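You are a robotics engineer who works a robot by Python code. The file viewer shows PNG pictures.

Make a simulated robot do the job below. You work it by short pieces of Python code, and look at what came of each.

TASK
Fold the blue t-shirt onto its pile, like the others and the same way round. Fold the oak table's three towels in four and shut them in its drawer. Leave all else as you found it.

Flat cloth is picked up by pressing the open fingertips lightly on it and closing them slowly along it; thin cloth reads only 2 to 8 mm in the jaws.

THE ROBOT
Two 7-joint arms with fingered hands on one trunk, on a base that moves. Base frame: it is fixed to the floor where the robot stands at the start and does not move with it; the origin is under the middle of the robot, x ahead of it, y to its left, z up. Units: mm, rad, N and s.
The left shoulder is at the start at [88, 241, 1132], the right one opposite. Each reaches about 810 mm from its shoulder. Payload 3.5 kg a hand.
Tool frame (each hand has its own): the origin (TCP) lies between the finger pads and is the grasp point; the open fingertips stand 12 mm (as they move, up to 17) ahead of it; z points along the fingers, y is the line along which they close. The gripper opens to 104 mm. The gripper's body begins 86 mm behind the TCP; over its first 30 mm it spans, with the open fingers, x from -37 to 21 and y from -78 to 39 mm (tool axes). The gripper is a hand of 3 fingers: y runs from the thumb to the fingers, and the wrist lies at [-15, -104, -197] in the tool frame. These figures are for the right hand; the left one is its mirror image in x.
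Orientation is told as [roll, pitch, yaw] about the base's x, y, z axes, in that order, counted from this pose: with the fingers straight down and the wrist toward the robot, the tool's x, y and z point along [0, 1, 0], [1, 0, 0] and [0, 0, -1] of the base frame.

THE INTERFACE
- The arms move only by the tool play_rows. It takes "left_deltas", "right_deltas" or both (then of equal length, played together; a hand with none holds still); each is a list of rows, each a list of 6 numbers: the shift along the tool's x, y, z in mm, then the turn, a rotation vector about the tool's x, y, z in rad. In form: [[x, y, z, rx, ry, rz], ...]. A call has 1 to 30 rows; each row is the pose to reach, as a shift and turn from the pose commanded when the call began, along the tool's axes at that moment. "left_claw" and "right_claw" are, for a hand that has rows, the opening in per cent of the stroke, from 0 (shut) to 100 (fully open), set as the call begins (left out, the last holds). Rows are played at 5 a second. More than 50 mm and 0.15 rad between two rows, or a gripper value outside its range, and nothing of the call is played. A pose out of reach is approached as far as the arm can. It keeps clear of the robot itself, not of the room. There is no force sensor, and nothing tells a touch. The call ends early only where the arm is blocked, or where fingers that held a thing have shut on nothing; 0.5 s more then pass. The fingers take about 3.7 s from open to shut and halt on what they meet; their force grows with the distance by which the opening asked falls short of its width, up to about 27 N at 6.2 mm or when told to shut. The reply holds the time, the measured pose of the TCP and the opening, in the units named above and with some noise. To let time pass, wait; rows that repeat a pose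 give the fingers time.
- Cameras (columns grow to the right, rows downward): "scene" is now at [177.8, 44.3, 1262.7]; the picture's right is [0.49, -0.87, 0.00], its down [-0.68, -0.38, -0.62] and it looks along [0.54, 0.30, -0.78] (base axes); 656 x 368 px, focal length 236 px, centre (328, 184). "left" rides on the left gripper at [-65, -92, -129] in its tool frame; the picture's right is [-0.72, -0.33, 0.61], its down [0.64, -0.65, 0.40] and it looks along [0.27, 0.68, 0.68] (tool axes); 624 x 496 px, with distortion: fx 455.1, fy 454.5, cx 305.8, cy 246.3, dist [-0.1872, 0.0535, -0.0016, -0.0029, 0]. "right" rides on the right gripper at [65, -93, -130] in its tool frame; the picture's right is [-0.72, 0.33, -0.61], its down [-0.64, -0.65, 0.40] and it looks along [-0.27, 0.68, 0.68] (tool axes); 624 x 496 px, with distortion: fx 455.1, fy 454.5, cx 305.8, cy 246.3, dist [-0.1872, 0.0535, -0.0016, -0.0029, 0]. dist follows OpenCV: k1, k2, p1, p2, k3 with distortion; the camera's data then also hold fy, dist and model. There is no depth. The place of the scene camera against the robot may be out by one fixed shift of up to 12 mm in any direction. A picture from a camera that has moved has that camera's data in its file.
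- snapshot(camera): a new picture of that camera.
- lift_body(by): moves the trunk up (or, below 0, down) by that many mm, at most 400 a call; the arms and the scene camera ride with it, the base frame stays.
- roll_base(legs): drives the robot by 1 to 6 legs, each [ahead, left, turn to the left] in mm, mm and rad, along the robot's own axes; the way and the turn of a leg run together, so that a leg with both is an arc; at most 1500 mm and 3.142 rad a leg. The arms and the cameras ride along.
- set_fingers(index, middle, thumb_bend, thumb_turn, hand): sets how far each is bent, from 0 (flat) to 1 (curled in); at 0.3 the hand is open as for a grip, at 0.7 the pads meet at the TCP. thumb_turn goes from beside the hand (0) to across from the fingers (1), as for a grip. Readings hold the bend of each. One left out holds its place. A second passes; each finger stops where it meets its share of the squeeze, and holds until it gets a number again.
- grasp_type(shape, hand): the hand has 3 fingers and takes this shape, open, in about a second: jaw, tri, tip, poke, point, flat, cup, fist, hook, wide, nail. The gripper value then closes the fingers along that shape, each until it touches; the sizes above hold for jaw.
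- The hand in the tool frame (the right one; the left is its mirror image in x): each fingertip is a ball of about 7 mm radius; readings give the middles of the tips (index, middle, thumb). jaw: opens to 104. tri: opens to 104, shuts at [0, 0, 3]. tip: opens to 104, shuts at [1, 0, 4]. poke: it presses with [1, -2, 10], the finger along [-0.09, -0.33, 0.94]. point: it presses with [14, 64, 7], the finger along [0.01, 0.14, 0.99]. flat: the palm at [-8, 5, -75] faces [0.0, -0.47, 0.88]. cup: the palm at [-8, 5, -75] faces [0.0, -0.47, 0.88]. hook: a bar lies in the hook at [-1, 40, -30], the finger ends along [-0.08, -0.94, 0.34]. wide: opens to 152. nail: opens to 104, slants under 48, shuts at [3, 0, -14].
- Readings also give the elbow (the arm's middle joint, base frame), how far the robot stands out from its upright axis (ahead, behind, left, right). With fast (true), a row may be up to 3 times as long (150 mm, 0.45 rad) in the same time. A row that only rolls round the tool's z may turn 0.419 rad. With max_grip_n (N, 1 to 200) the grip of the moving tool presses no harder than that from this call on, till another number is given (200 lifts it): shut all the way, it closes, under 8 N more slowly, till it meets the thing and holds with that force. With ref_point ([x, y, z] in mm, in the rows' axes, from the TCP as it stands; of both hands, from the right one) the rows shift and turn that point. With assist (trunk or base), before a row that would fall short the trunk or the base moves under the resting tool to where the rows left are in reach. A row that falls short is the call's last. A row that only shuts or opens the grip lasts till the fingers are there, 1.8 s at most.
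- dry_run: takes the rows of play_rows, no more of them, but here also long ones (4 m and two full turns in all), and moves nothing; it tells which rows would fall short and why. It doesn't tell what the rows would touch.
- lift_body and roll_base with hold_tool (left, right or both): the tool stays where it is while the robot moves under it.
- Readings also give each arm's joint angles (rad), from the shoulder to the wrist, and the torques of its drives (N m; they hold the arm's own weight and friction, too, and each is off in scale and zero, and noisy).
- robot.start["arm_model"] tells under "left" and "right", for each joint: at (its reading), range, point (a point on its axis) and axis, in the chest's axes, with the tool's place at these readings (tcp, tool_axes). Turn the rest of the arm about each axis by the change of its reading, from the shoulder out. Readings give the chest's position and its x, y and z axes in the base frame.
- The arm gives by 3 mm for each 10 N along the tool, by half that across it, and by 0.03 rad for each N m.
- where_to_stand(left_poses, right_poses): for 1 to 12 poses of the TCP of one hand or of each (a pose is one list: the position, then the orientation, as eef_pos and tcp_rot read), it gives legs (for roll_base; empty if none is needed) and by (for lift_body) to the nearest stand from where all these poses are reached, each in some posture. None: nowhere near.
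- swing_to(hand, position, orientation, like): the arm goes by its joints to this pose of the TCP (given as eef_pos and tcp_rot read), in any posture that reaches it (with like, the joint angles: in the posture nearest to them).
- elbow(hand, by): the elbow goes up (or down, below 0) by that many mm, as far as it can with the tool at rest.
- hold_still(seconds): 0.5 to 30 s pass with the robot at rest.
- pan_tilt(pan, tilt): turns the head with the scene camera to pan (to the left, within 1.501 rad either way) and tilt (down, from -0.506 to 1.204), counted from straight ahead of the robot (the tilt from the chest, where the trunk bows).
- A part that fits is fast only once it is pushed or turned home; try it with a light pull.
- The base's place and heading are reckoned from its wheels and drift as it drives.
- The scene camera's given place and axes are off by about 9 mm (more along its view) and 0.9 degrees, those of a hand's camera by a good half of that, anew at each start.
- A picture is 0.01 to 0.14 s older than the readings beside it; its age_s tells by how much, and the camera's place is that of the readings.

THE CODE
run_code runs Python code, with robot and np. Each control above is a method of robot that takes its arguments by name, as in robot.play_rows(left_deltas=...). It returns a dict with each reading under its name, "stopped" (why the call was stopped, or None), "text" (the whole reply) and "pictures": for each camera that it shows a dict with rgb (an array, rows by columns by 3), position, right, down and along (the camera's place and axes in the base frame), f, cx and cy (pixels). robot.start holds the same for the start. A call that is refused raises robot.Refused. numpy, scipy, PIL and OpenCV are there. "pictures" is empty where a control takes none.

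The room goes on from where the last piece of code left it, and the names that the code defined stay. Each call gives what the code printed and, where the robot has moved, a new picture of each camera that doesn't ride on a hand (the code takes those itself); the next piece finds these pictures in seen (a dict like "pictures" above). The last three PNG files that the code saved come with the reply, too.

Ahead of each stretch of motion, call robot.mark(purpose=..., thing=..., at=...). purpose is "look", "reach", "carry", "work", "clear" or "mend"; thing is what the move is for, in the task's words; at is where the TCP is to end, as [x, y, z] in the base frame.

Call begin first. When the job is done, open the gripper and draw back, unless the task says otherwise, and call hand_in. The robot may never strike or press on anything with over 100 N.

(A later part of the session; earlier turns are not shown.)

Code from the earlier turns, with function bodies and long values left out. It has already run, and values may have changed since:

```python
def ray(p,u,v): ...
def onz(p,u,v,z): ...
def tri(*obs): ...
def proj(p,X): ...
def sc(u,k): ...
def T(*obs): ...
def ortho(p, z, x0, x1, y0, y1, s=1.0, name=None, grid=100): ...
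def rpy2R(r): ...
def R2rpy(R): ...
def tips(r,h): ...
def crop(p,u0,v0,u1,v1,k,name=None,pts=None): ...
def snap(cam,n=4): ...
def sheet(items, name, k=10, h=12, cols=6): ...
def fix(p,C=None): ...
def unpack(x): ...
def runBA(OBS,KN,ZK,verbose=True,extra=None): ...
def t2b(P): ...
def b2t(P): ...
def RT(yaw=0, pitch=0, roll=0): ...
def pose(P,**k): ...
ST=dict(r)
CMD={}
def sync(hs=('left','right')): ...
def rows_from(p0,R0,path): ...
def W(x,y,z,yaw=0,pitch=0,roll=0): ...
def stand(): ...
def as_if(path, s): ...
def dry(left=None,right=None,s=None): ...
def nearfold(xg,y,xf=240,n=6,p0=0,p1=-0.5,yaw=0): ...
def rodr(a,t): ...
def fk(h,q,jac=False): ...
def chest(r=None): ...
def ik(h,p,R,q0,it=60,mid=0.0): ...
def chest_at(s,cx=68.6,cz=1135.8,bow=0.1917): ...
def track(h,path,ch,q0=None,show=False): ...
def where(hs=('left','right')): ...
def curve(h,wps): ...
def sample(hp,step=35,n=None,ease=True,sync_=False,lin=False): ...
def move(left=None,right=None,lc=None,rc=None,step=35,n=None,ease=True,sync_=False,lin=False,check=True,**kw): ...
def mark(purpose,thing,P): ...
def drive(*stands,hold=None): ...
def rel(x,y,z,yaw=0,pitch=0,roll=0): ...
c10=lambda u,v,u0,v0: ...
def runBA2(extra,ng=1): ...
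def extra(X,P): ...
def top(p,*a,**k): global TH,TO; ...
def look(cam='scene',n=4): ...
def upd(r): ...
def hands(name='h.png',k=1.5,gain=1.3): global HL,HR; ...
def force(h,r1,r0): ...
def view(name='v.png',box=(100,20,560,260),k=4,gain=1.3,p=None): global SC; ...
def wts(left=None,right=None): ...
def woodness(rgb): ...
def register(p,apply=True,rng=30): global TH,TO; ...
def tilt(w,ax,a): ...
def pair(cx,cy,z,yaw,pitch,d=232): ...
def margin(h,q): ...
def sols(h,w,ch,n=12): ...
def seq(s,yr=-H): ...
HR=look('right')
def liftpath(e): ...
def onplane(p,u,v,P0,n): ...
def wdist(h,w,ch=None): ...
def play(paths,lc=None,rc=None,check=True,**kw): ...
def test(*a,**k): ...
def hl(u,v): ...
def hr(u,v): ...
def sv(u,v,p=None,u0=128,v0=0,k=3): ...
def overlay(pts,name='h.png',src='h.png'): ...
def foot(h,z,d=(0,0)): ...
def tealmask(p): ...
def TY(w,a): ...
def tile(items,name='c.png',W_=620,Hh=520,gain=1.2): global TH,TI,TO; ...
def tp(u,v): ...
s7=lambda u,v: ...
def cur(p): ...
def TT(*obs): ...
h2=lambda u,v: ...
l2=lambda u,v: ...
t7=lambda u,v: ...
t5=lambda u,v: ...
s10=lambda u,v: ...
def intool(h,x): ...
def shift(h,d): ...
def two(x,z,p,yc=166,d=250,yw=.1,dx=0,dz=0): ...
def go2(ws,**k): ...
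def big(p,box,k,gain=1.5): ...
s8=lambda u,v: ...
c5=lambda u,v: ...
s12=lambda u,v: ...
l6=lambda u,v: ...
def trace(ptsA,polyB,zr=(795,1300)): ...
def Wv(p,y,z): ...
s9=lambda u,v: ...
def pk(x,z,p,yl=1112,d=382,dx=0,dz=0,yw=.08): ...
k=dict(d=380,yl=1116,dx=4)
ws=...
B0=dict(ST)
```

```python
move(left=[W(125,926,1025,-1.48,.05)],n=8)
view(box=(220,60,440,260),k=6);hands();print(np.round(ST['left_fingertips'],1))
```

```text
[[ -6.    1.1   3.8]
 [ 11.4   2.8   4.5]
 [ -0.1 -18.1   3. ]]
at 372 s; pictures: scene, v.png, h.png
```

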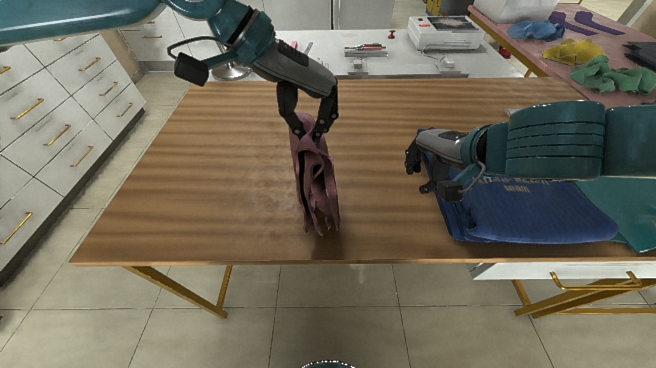

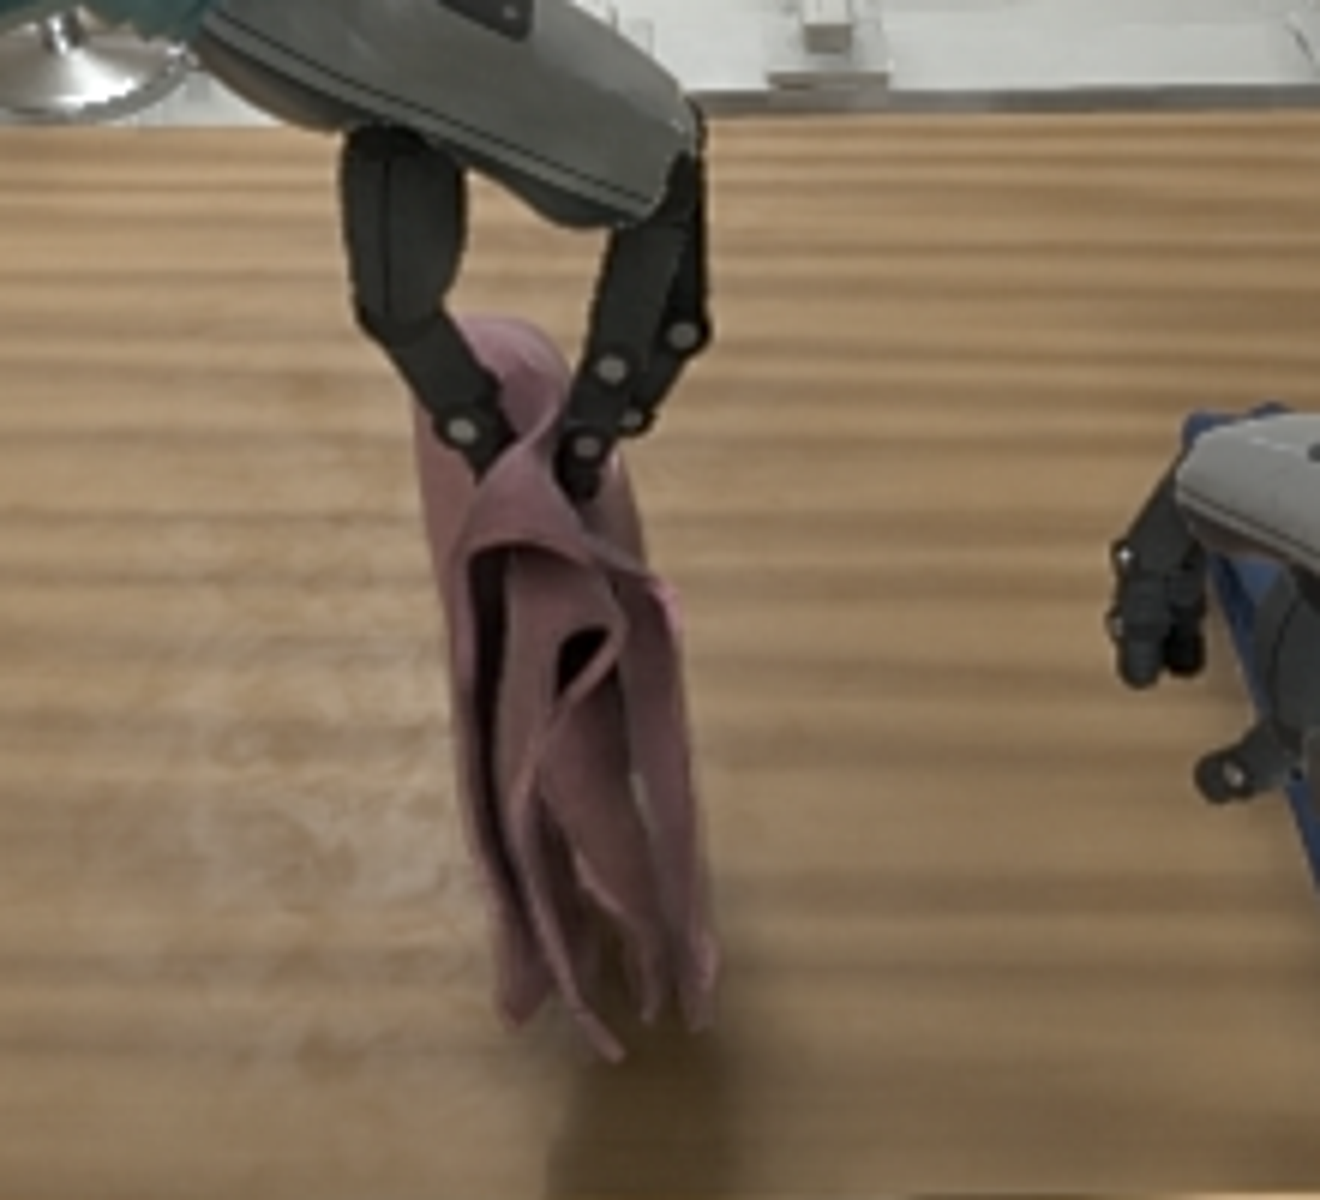

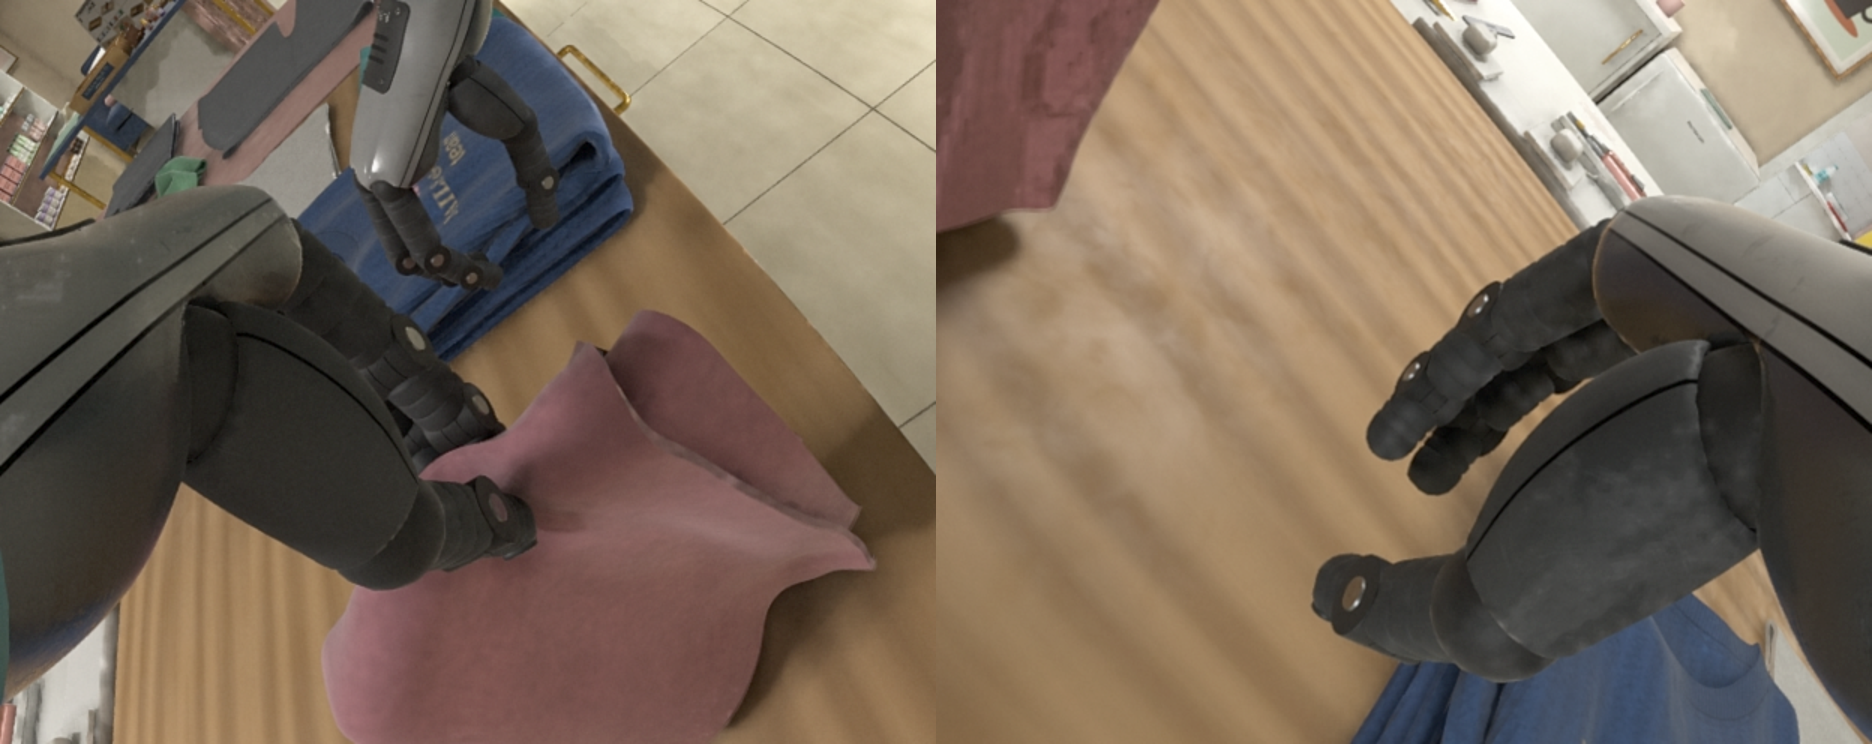

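```python
mark('carry','pink towel',[50,460,1100])
move(left=[W(115,975,1080,-.8,.05),W(100,1040,1100,0,.05)],right=[W(95,740,935,.4,.35)],step=28)
drive((-420,330,0))
view(box=(130,60,530,330),k=4);register(SC);sync();hands();where()
```

```text
stand [-418.542  323.952    0.017]
reg [-1.1384  0.6108  0.0079] {'far': (62, 0.4), 'near': (42, 0.6), 'left': (14, -0.6), 'right': (12, -2.3)}
left tcp [  47.4  464.3 1100.4] err [0. 0. 0.] rot err [0. 0. 0.] gap 0.0 tipz [1098.9 1094.7 1097.4] q [ 2.65  0.67 -1.96  2.16  1.55 -1.27  1.47]
right tcp [ 50.6 164.  934.6] err [0. 0. 0.] rot err [0. 0. 0.] gap 30.8 tipz [938.7 939.1 922.9] q [ 1.94  1.16 -1.98  2.5   0.4  -0.93  1.39]
at 381 s; pictures: scene, v.png, h.png
```

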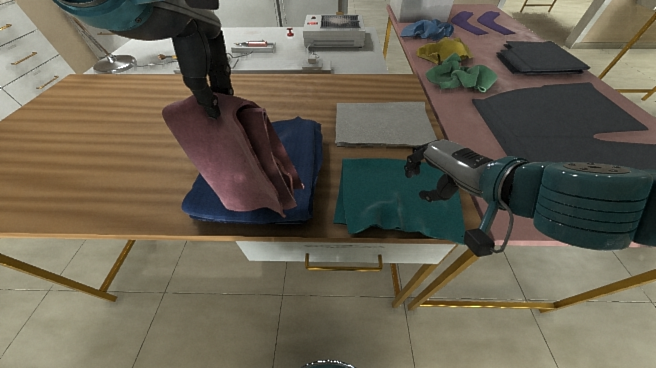

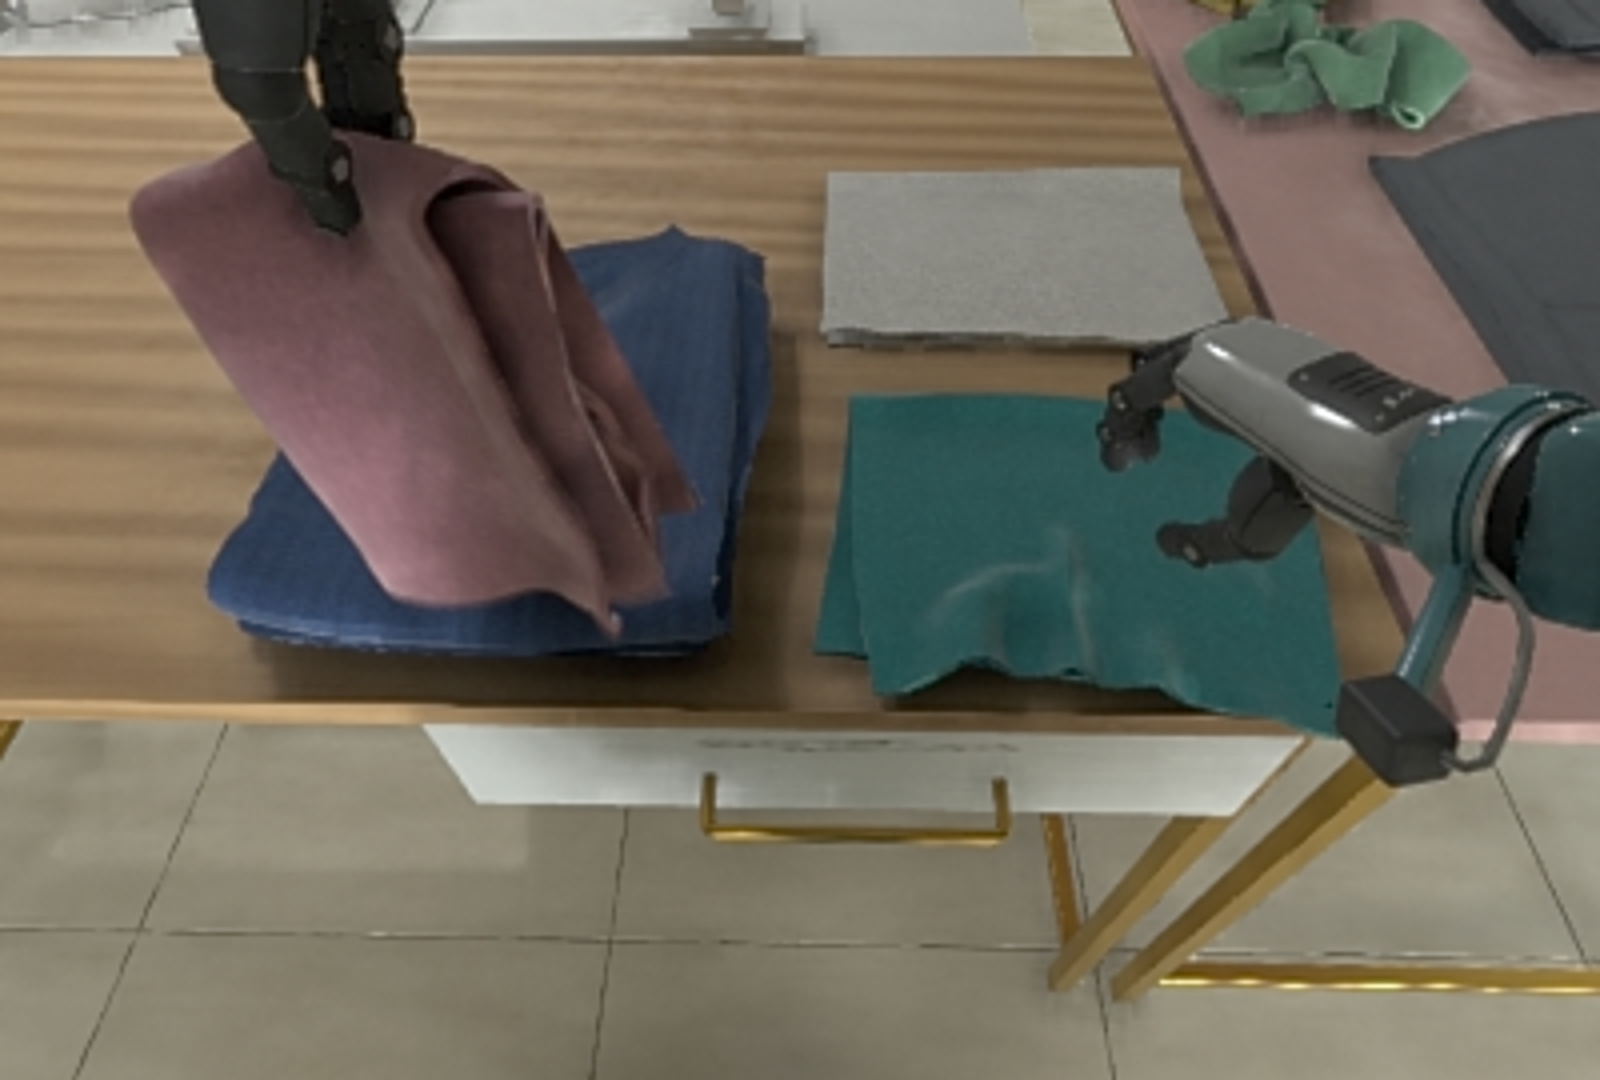

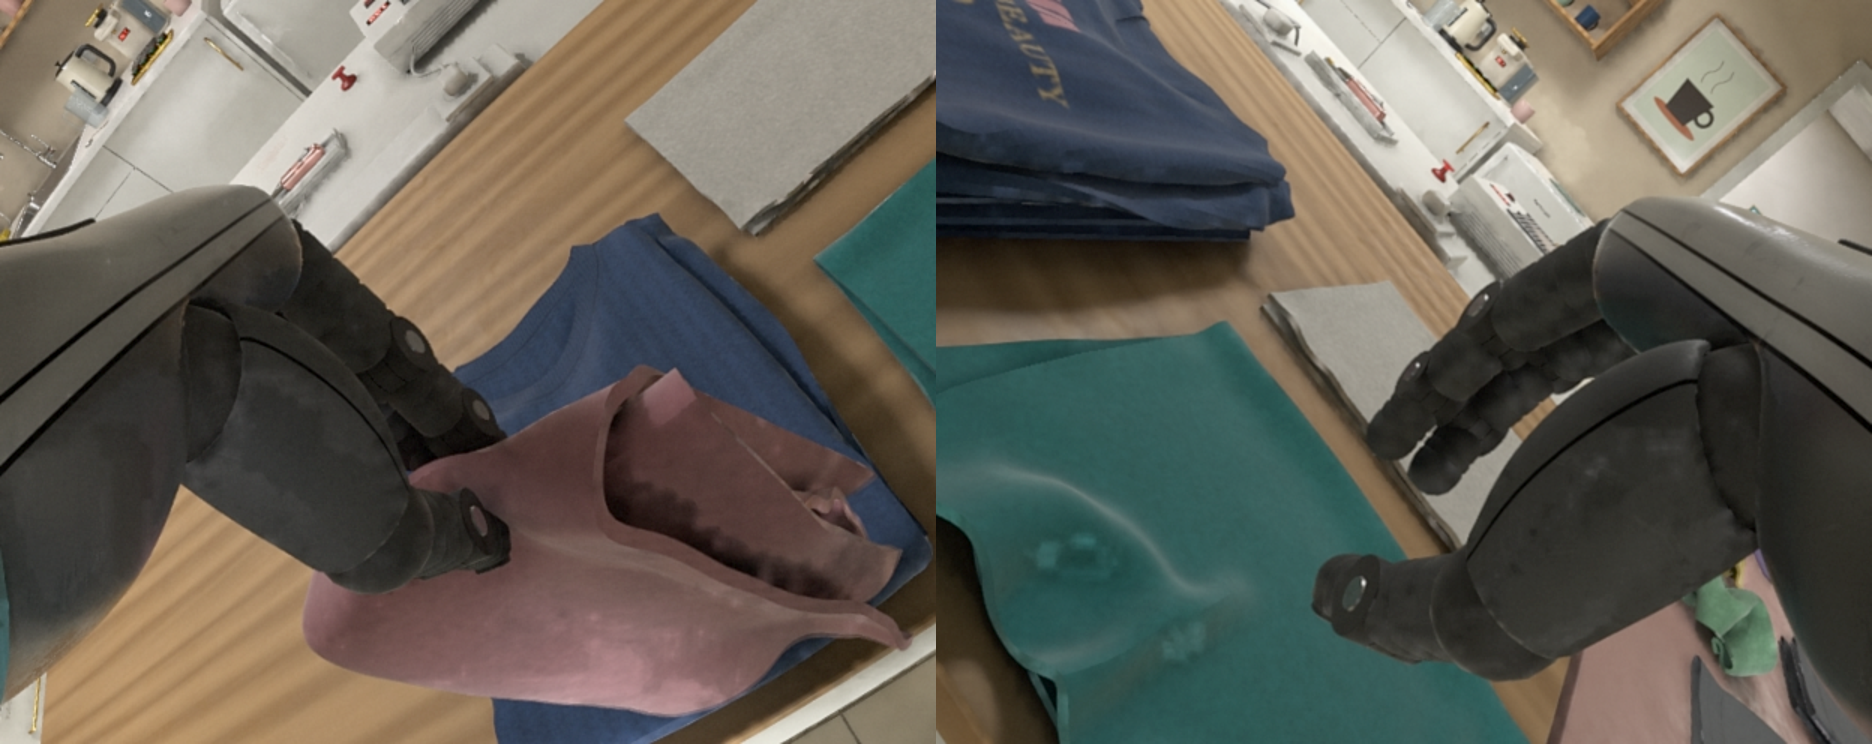

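```python
print(np.round(ST['left_fingertips'],1))
s4=lambda u,v: sv(u,v,SC,130,60,4)
for n,(u,v) in dict(l=(708,833),r=(1003,838),m=(855,835)).items(): print(n,[b2t(onz(cur(SC),*s4(u,v)[1:],z)).round() for z in (701,711)])
n_=t2b([1,0,0])-t2b([0,0,0])
for n,(u,v) in dict(footl=(710,778),footr=(1000,783),bl=(476,802),br=(1232,816)).items(): print(n,b2t(onplane(cur(SC),*s4(u,v)[1:],t2b([6,0,0]),n_)).round())
R=[W(5,215,880,.4,.62),W(-50,250,800,.3,.8),W(-68,270,740,.15,.8),W(-25,280,698,.1,.8)]
print(test(right=R,step=25))
R=[W(5,215,880,.55,.7),W(-50,250,800,.45,.85),W(-65,262,740,.3,.85),W(-25,275,698,.25,.85)]
print(test(right=R,step=25))
```

```text
[[ -5.7  -2.    1.4]
 [ 10.7   4.6   5.9]
 [  8.  -16.2   2.2]]
l [array([-26., 381., 701.]), array([-29., 380., 711.])]
r [array([-26., 204., 701.]), array([-29., 206., 711.])]
m [array([-25., 293., 701.]), array([-29., 293., 711.])]
footl [  6. 378. 743.]
footr [  6. 208. 744.]
bl [  6. 531. 699.]
br [  6.  60. 701.]
['right hand would fall short: row 2, 3, 4, 5, 6, 7, 8, 9, 10, 11, 12, 13, 14 (row 2: joint 4 at its end (1 is at the shoulder); short by 11.0 mm and 0.035 rad; another posture of the arm reaches the last pose; with assist the robot looks for a place from which the rows are in reach)'] {'right': [236, 229, 220, 215, 219, 227, 241, 260, 284, 309, 335, 361, 382, 399, 410, 413]}
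False
['right hand would fall short: row 3, 4, 5, 6, 7, 8, 9, 10, 11, 12, 13 (row 3: joint 4 at its end (1 is at the shoulder); short by 12.0 mm and 0.052 rad; another posture of the arm reaches the last pose; with assist the robot looks for a place from which the rows are in reach)'] {'right': [237, 233, 228, 224, 223, 228, 236, 243, 255, 273, 296, 317, 341, 364, 384, 399, 409, 412]}
False
at 383 s; pictures: scene
```

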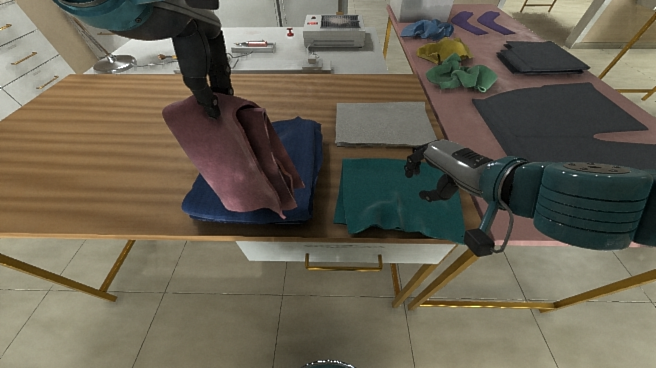

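```python
R=[W(48,235,890,.15,.55),W(-35,268,840,.05,.7),W(-78,278,775,.05,.8)]
ok=test(right=R+[W(-25,282,698,.05,.8)],step=25);print(ok)
if ok:
    mark('reach','drawer',[-26,282,701])
    move(right=R,rc=35,step=28)
    hands();view(box=(200,180,460,330),k=6);where()
```

```text
['right hand would fall short: row 3, 4, 10, 11, 12, 13, 14, 15, 16, 17, 18 (row 3: joint 4 at its end (1 is at the shoulder); short by 6.0 mm and 0.017 rad; another posture of the arm reaches the last pose; with assist the robot looks for a place from which the rows are in reach)'] {'right': [238, 235, 232, 232, 236, 244, 254, 256, 257, 263, 276, 292, 313, 336, 355, 375, 392, 406, 415, 418]}
False
at 383 s; pictures: scene
```

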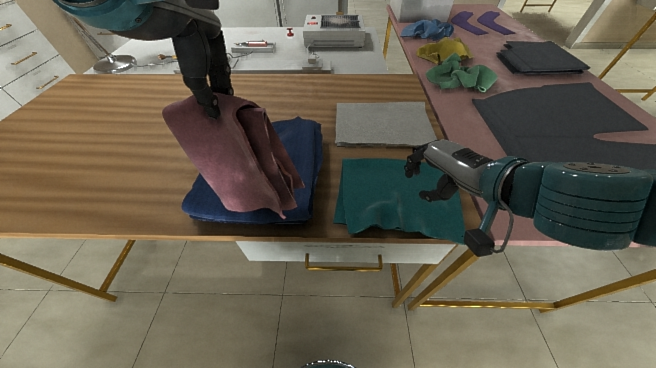

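```python
def dr(R,s=None,h='right',step=25):
    pa=sample({h:R},step,None,True,False,False)[h]
    if len(pa)>30: pa=[pa[i] for i in np.linspace(0,len(pa)-1,30).round().astype(int)]
    t=robot.dry_run(**{h+'_deltas':rows_from(*CMD[h],pa)})['text'];return t.split('\n')[0][:230]
for name,R in dict(
 a=[W(60,235,905,.12,.38),W(-25,268,850,.05,.45),W(-58,278,775,.05,.5),W(-26,282,698,.05,.5)],
 b=[W(60,235,905,.12,.38),W(-25,268,850,.05,.45),W(-58,268,775,.2,.6),W(-26,270,698,.35,.6)],
 c=[W(60,235,905,.12,.38),W(-25,268,850,.05,.35),W(-52,278,775,.05,.35),W(-26,282,698,.05,.35)],
 d=[W(60,235,905,.12,.38),W(-25,268,850,.05,.45),W(-58,268,775,.3,.7),W(-26,260,698,.5,.8)]).items(): print(name,dr(R))
```

```text
a right hand would fall short: row 10, 11, 12, 13, 14, 15, 16, 17, 18, 19 (row 10: the arm would meet the robot's body; short by 13.0 mm and 0.017 rad; another posture of the arm reaches the last pose; with assist the robot looks fo
b right hand would fall short: row 10, 11, 12, 13, 14, 15, 16 (row 10: the arm would meet the robot's body; short by 13.0 mm and 0.017 rad; another posture of the arm reaches the last pose; with assist the robot looks for a place fr
c right hand would fall short: row 11, 12, 13, 14, 15, 16, 17 (row 11: the arm would meet the robot's body; short by 21.0 mm and 0.0 rad; another posture of the arm reaches the last pose; with assist the robot looks for a place from
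d right hand would fall short: row 10, 11, 12, 13, 14, 15, 16, 17 (row 10: the arm would meet the robot's body; short by 7.0 mm and 0.0 rad; another posture of the arm reaches the last pose; with assist the robot looks for a place f
at 383 s; pictures: scene
```

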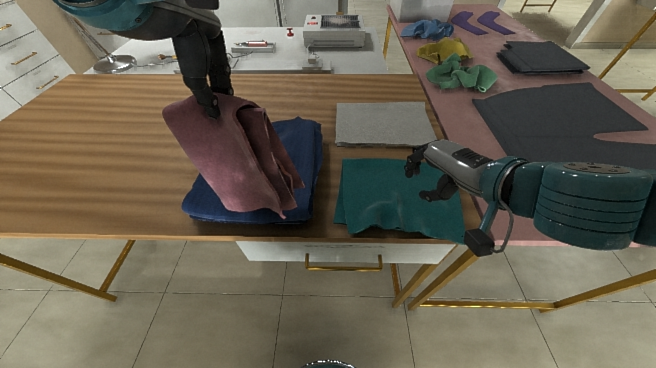

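```python
for name,R in dict(
 a=[W(62,215,900,.6,.45),W(-5,240,845,.75,.65),W(-40,250,775,.7,.7),W(-50,262,730,.5,.65),W(-26,270,698,.35,.6)],
 b=[W(62,215,900,.7,.4),W(-5,240,845,.9,.6),W(-38,250,775,.85,.65),W(-48,258,730,.65,.65),W(-26,265,698,.4,.6)],
 c=[W(62,235,900,.45,.3),W(-5,262,845,.6,.4),W(-40,262,775,.6,.55),W(-46,262,730,.5,.55),W(-26,265,698,.35,.55)]).items(): print(name,dr(R))
```

```text
a every row is in reach
b every row is in reach
c every row is in reach
at 383 s; pictures: scene
```

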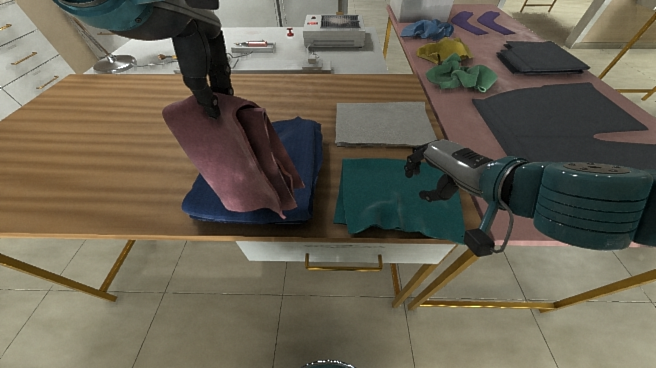

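```python
print(where())
view()
```

```text
left tcp [  47.4  464.3 1100.4] err [0. 0. 0.] rot err [0. 0. 0.] gap 0.0 tipz [1098.9 1094.7 1097.4] q [ 2.65  0.67 -1.96  2.16  1.55 -1.27  1.47]
right tcp [ 50.6 164.  934.6] err [0. 0. 0.] rot err [0. 0. 0.] gap 30.8 tipz [938.7 939.1 922.9] q [ 1.94  1.16 -1.98  2.5   0.4  -0.93  1.39]
None
at 383 s; pictures: v.png
```

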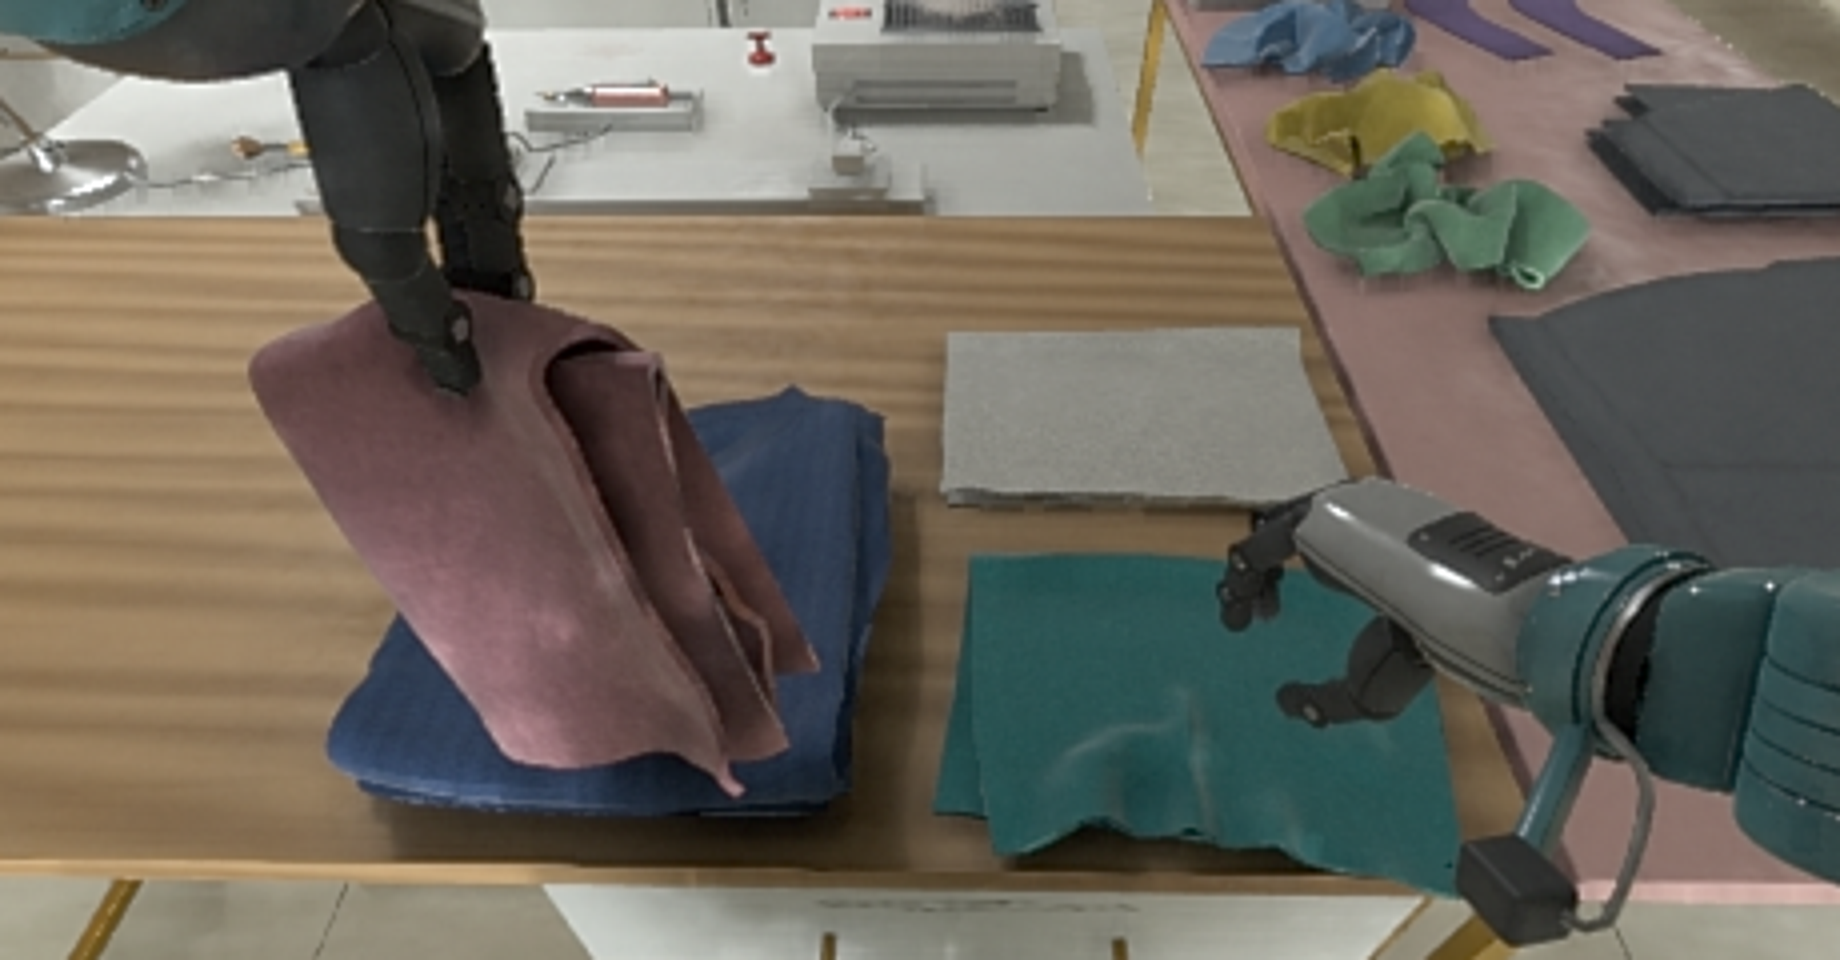

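```python
view(box=(0,0,656,368),k=3)
```

```text
at 383 s; pictures: v.png
```

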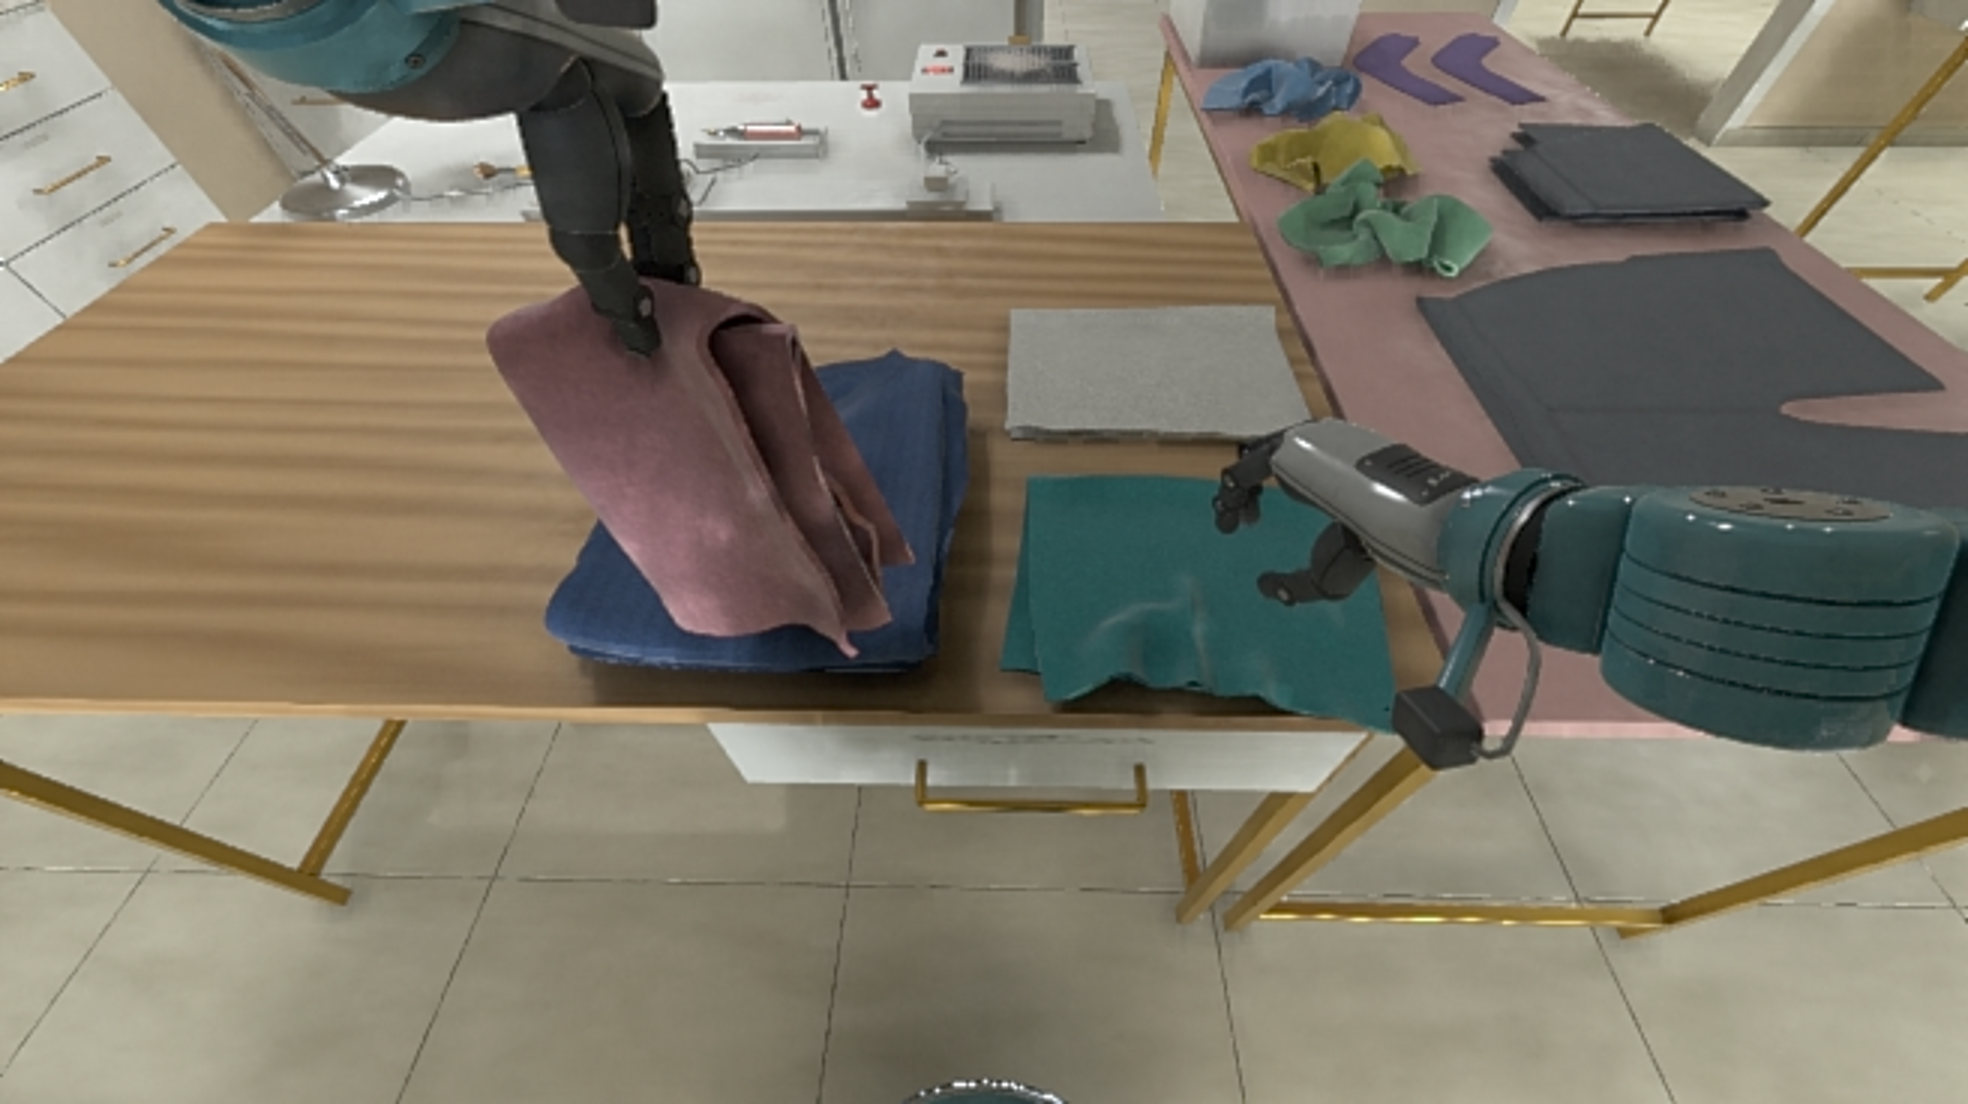

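```python
SC0=SC
mark('reach','drawer',[-26,270,701])
move(right=[W(62,215,900,.6,.45),W(-5,240,845,.75,.65),W(-42,250,780,.7,.7)],rc=40,step=30)
where();hands();view(box=(200,150,480,330),k=5)
```

```text
left tcp [  47.4  464.2 1100.4] err [ 0.1 -0.1  0. ] rot err [ 0.002 -0.    -0.   ] gap 0.0 tipz [1098.9 1094.7 1097.5] q [ 2.65  0.67 -1.96  2.16  1.55 -1.27  1.47]
right tcp [-42.2 250.5 779.6] err [-0.2  0.5 -0.4] rot err [ 0.002  0.001 -0.005] gap 41.3 tipz [794.5 794.5 759.7] q [ 1.01  0.96 -1.96  2.25 -1.07 -0.88  1.88]
at 385 s; pictures: scene, h.png, v.png
```

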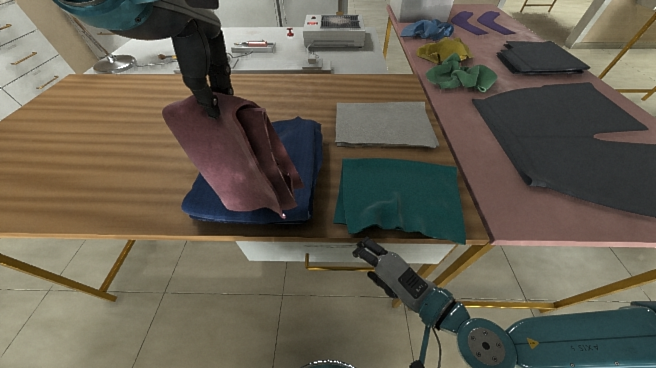

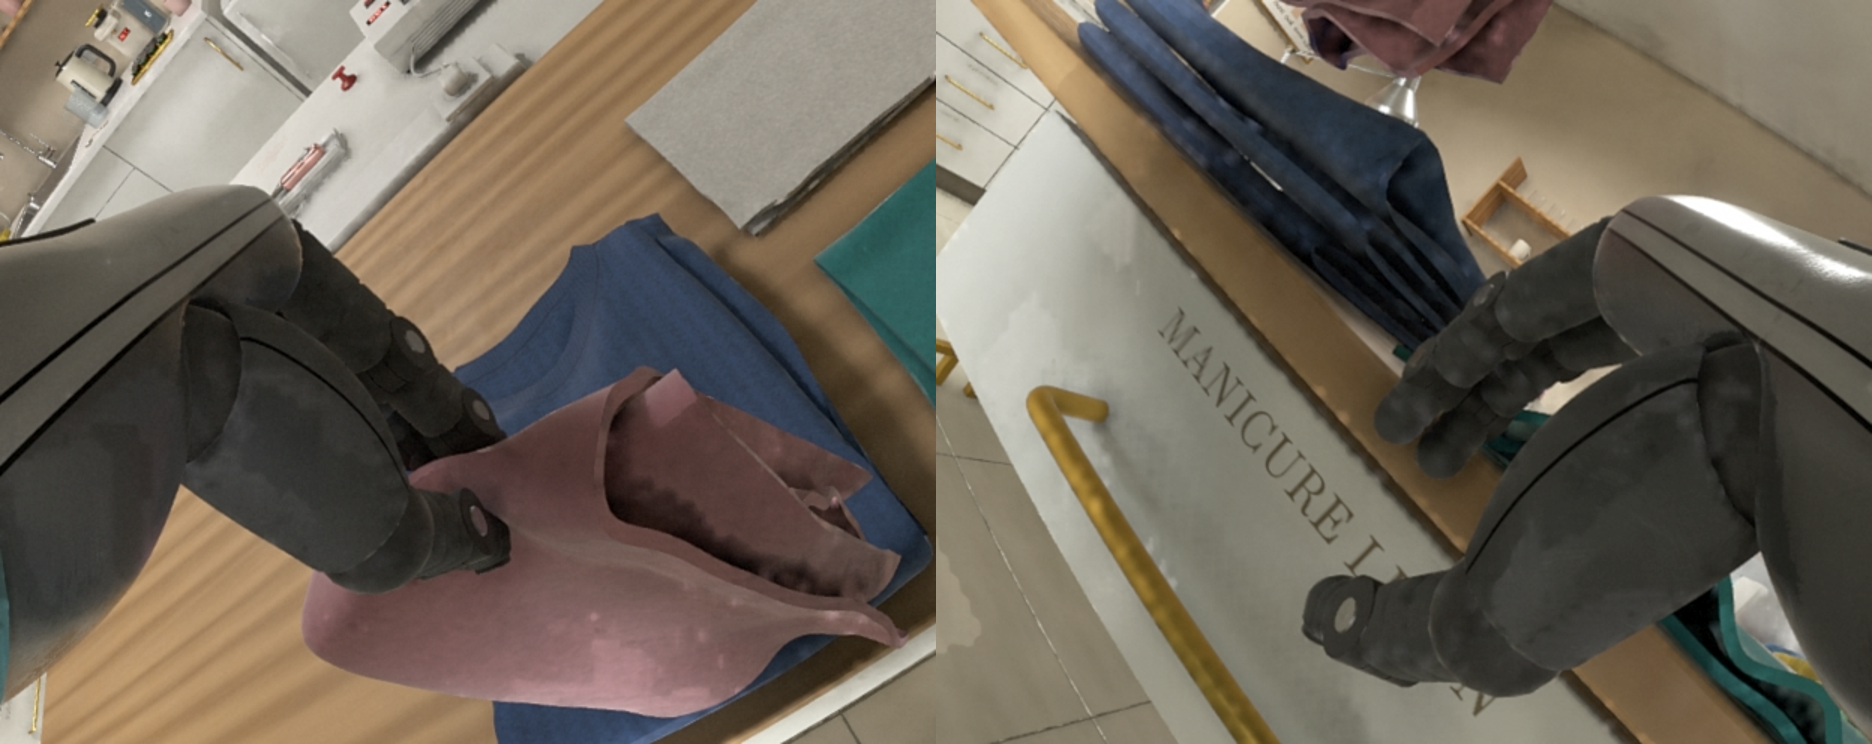

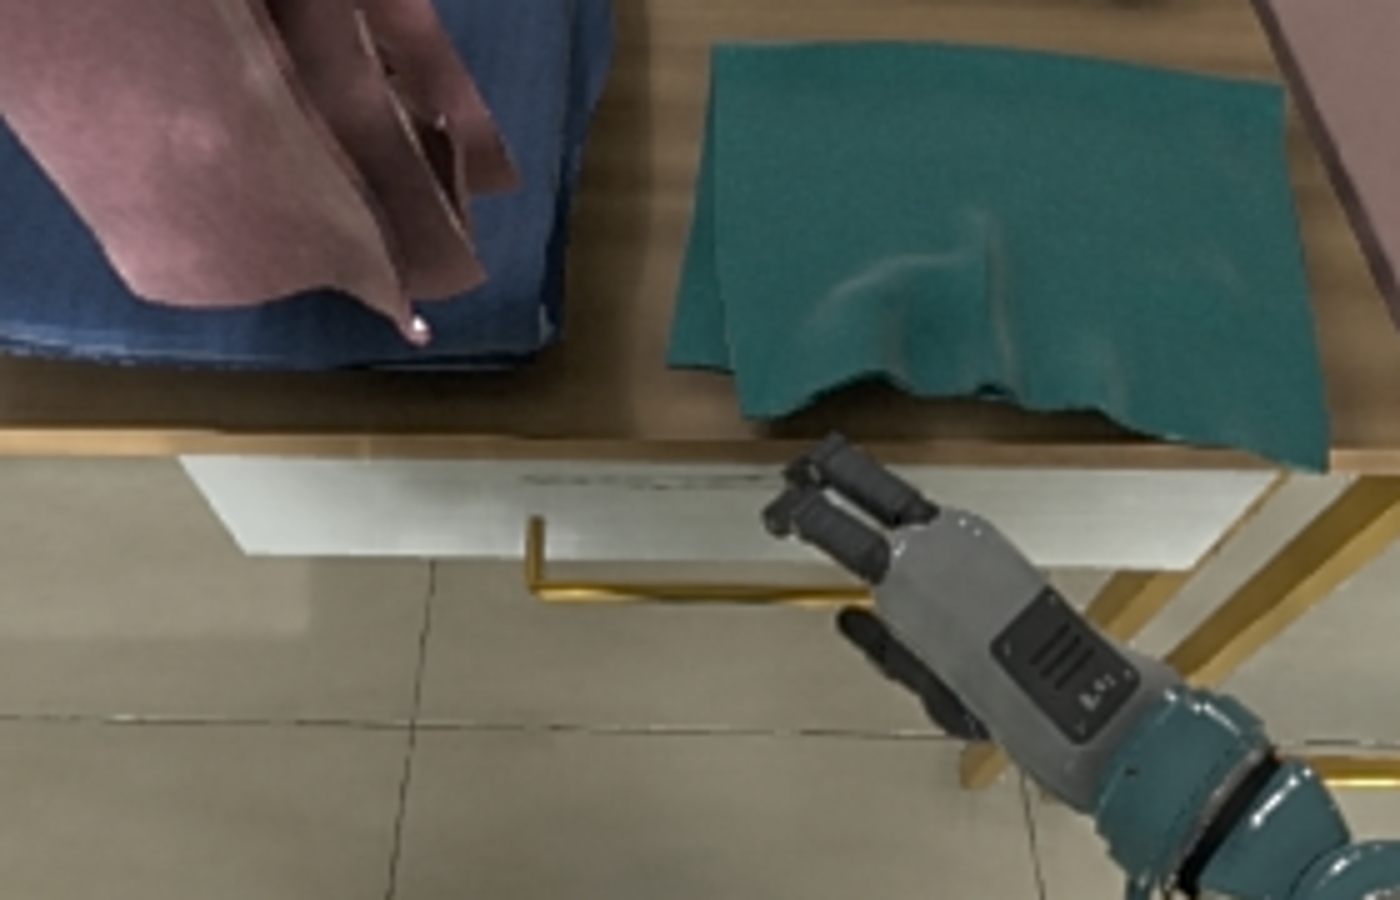

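```python
s=lambda u,v:sv(u,v,None,200,150,5)
print('corner',TT(hr(1040,399),s(535,594)))
print('post',TT(hr(1104,412),s(536,518)))
print('front low left',TT(hr(936,268),s(246,553)))
print('front top left',TT(hr(1057,112),s(181,456)))
for z in (690,700,710,720): print(z,b2t(onz(cur(HR),sc(1250-936,1.5),sc(735,1.5),z)).round(), b2t(onz(cur(SC),200+sc(800,5),150+sc(597,5),z)).round())
print(tips(ST,'right'))
```

```text
corner (array([-24.7, 379.2, 702.5]), [3.2, 3.2])
post (array([ 12.5, 382.2, 701.8]), [2.2, 2.2])
front low left (array([  9.3, 538. , 662.6]), [3.9, 3.9])
front top left (array([ 11.7, 540.2, 769.7]), [2.4, 2.4])
690 [ -6. 240. 690.] [-22. 253. 690.]
700 [-21. 237. 700.] [-26. 254. 700.]
710 [-36. 234. 710.] [-29. 255. 710.]
720 [-51. 231. 720.] [-33. 256. 720.]
[[536.6459 258.908  794.4641]
 [551.7009 249.4103 794.4927]
 [519.4684 218.491  759.7311]]
at 385 s; pictures: none, as the robot has not moved
```

```python
for yaw,p,y in ((.35,.6,262),(.2,.6,255),(.15,.5,250),(.2,.45,255),(0,.5,245)):
    z=np.array([np.sin(p)*np.cos(yaw),np.sin(p)*np.sin(yaw),-np.cos(p)]);g=np.array([-23,y,701.])+z*3
    a=g-z*32
    print(yaw,p,g.round(),a.round(),dr([W(*a,yaw+.08,p+.03),W(*g,yaw,p)])[:200])
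```

```text
0.35 0.6 [-21. 263. 699.] [-38. 256. 725.] every row is in reach
0.2 0.6 [-21. 255. 699.] [-39. 252. 725.] every row is in reach
0.15 0.5 [-22. 250. 698.] [-37. 248. 726.] every row is in reach
0.2 0.45 [-22. 255. 698.] [-35. 252. 727.] every row is in reach
0 0.5 [-22. 245. 698.] [-37. 245. 726.] every row is in reach
at 385 s; pictures: scene
```

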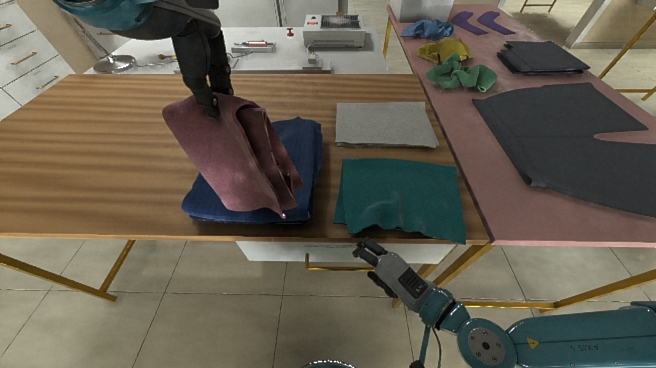

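```python
mark('reach','drawer',[-22,252,698])
move(right=[W(-40,250,728,.2,.57),W(-22,252,698,.08,.55)],rc=29,step=16)
where();hands();print(tips(ST,'right'));B0=ST
```

```text
left tcp [  46.7  464.3 1100.5] err [-0.6 -0.   0.1] rot err [0. 0. 0.] gap 0.0 tipz [1099.  1094.8 1097.5] q [ 2.65  0.67 -1.96  2.16  1.55 -1.27  1.47]
right tcp [-24.  252.6 698.3] err [-2.   0.6  0.3] rot err [-0.007  0.001 -0.001] gap 28.9 tipz [705.7 705.7 683.4] q [ 0.72  0.55 -1.78  1.98 -0.78 -1.52  1.78]
[[562.198  255.7817 705.7306]
 [565.7651 238.4798 705.7143]
 [529.1169 235.6927 683.3832]]
at 389 s; pictures: scene, h.png
```

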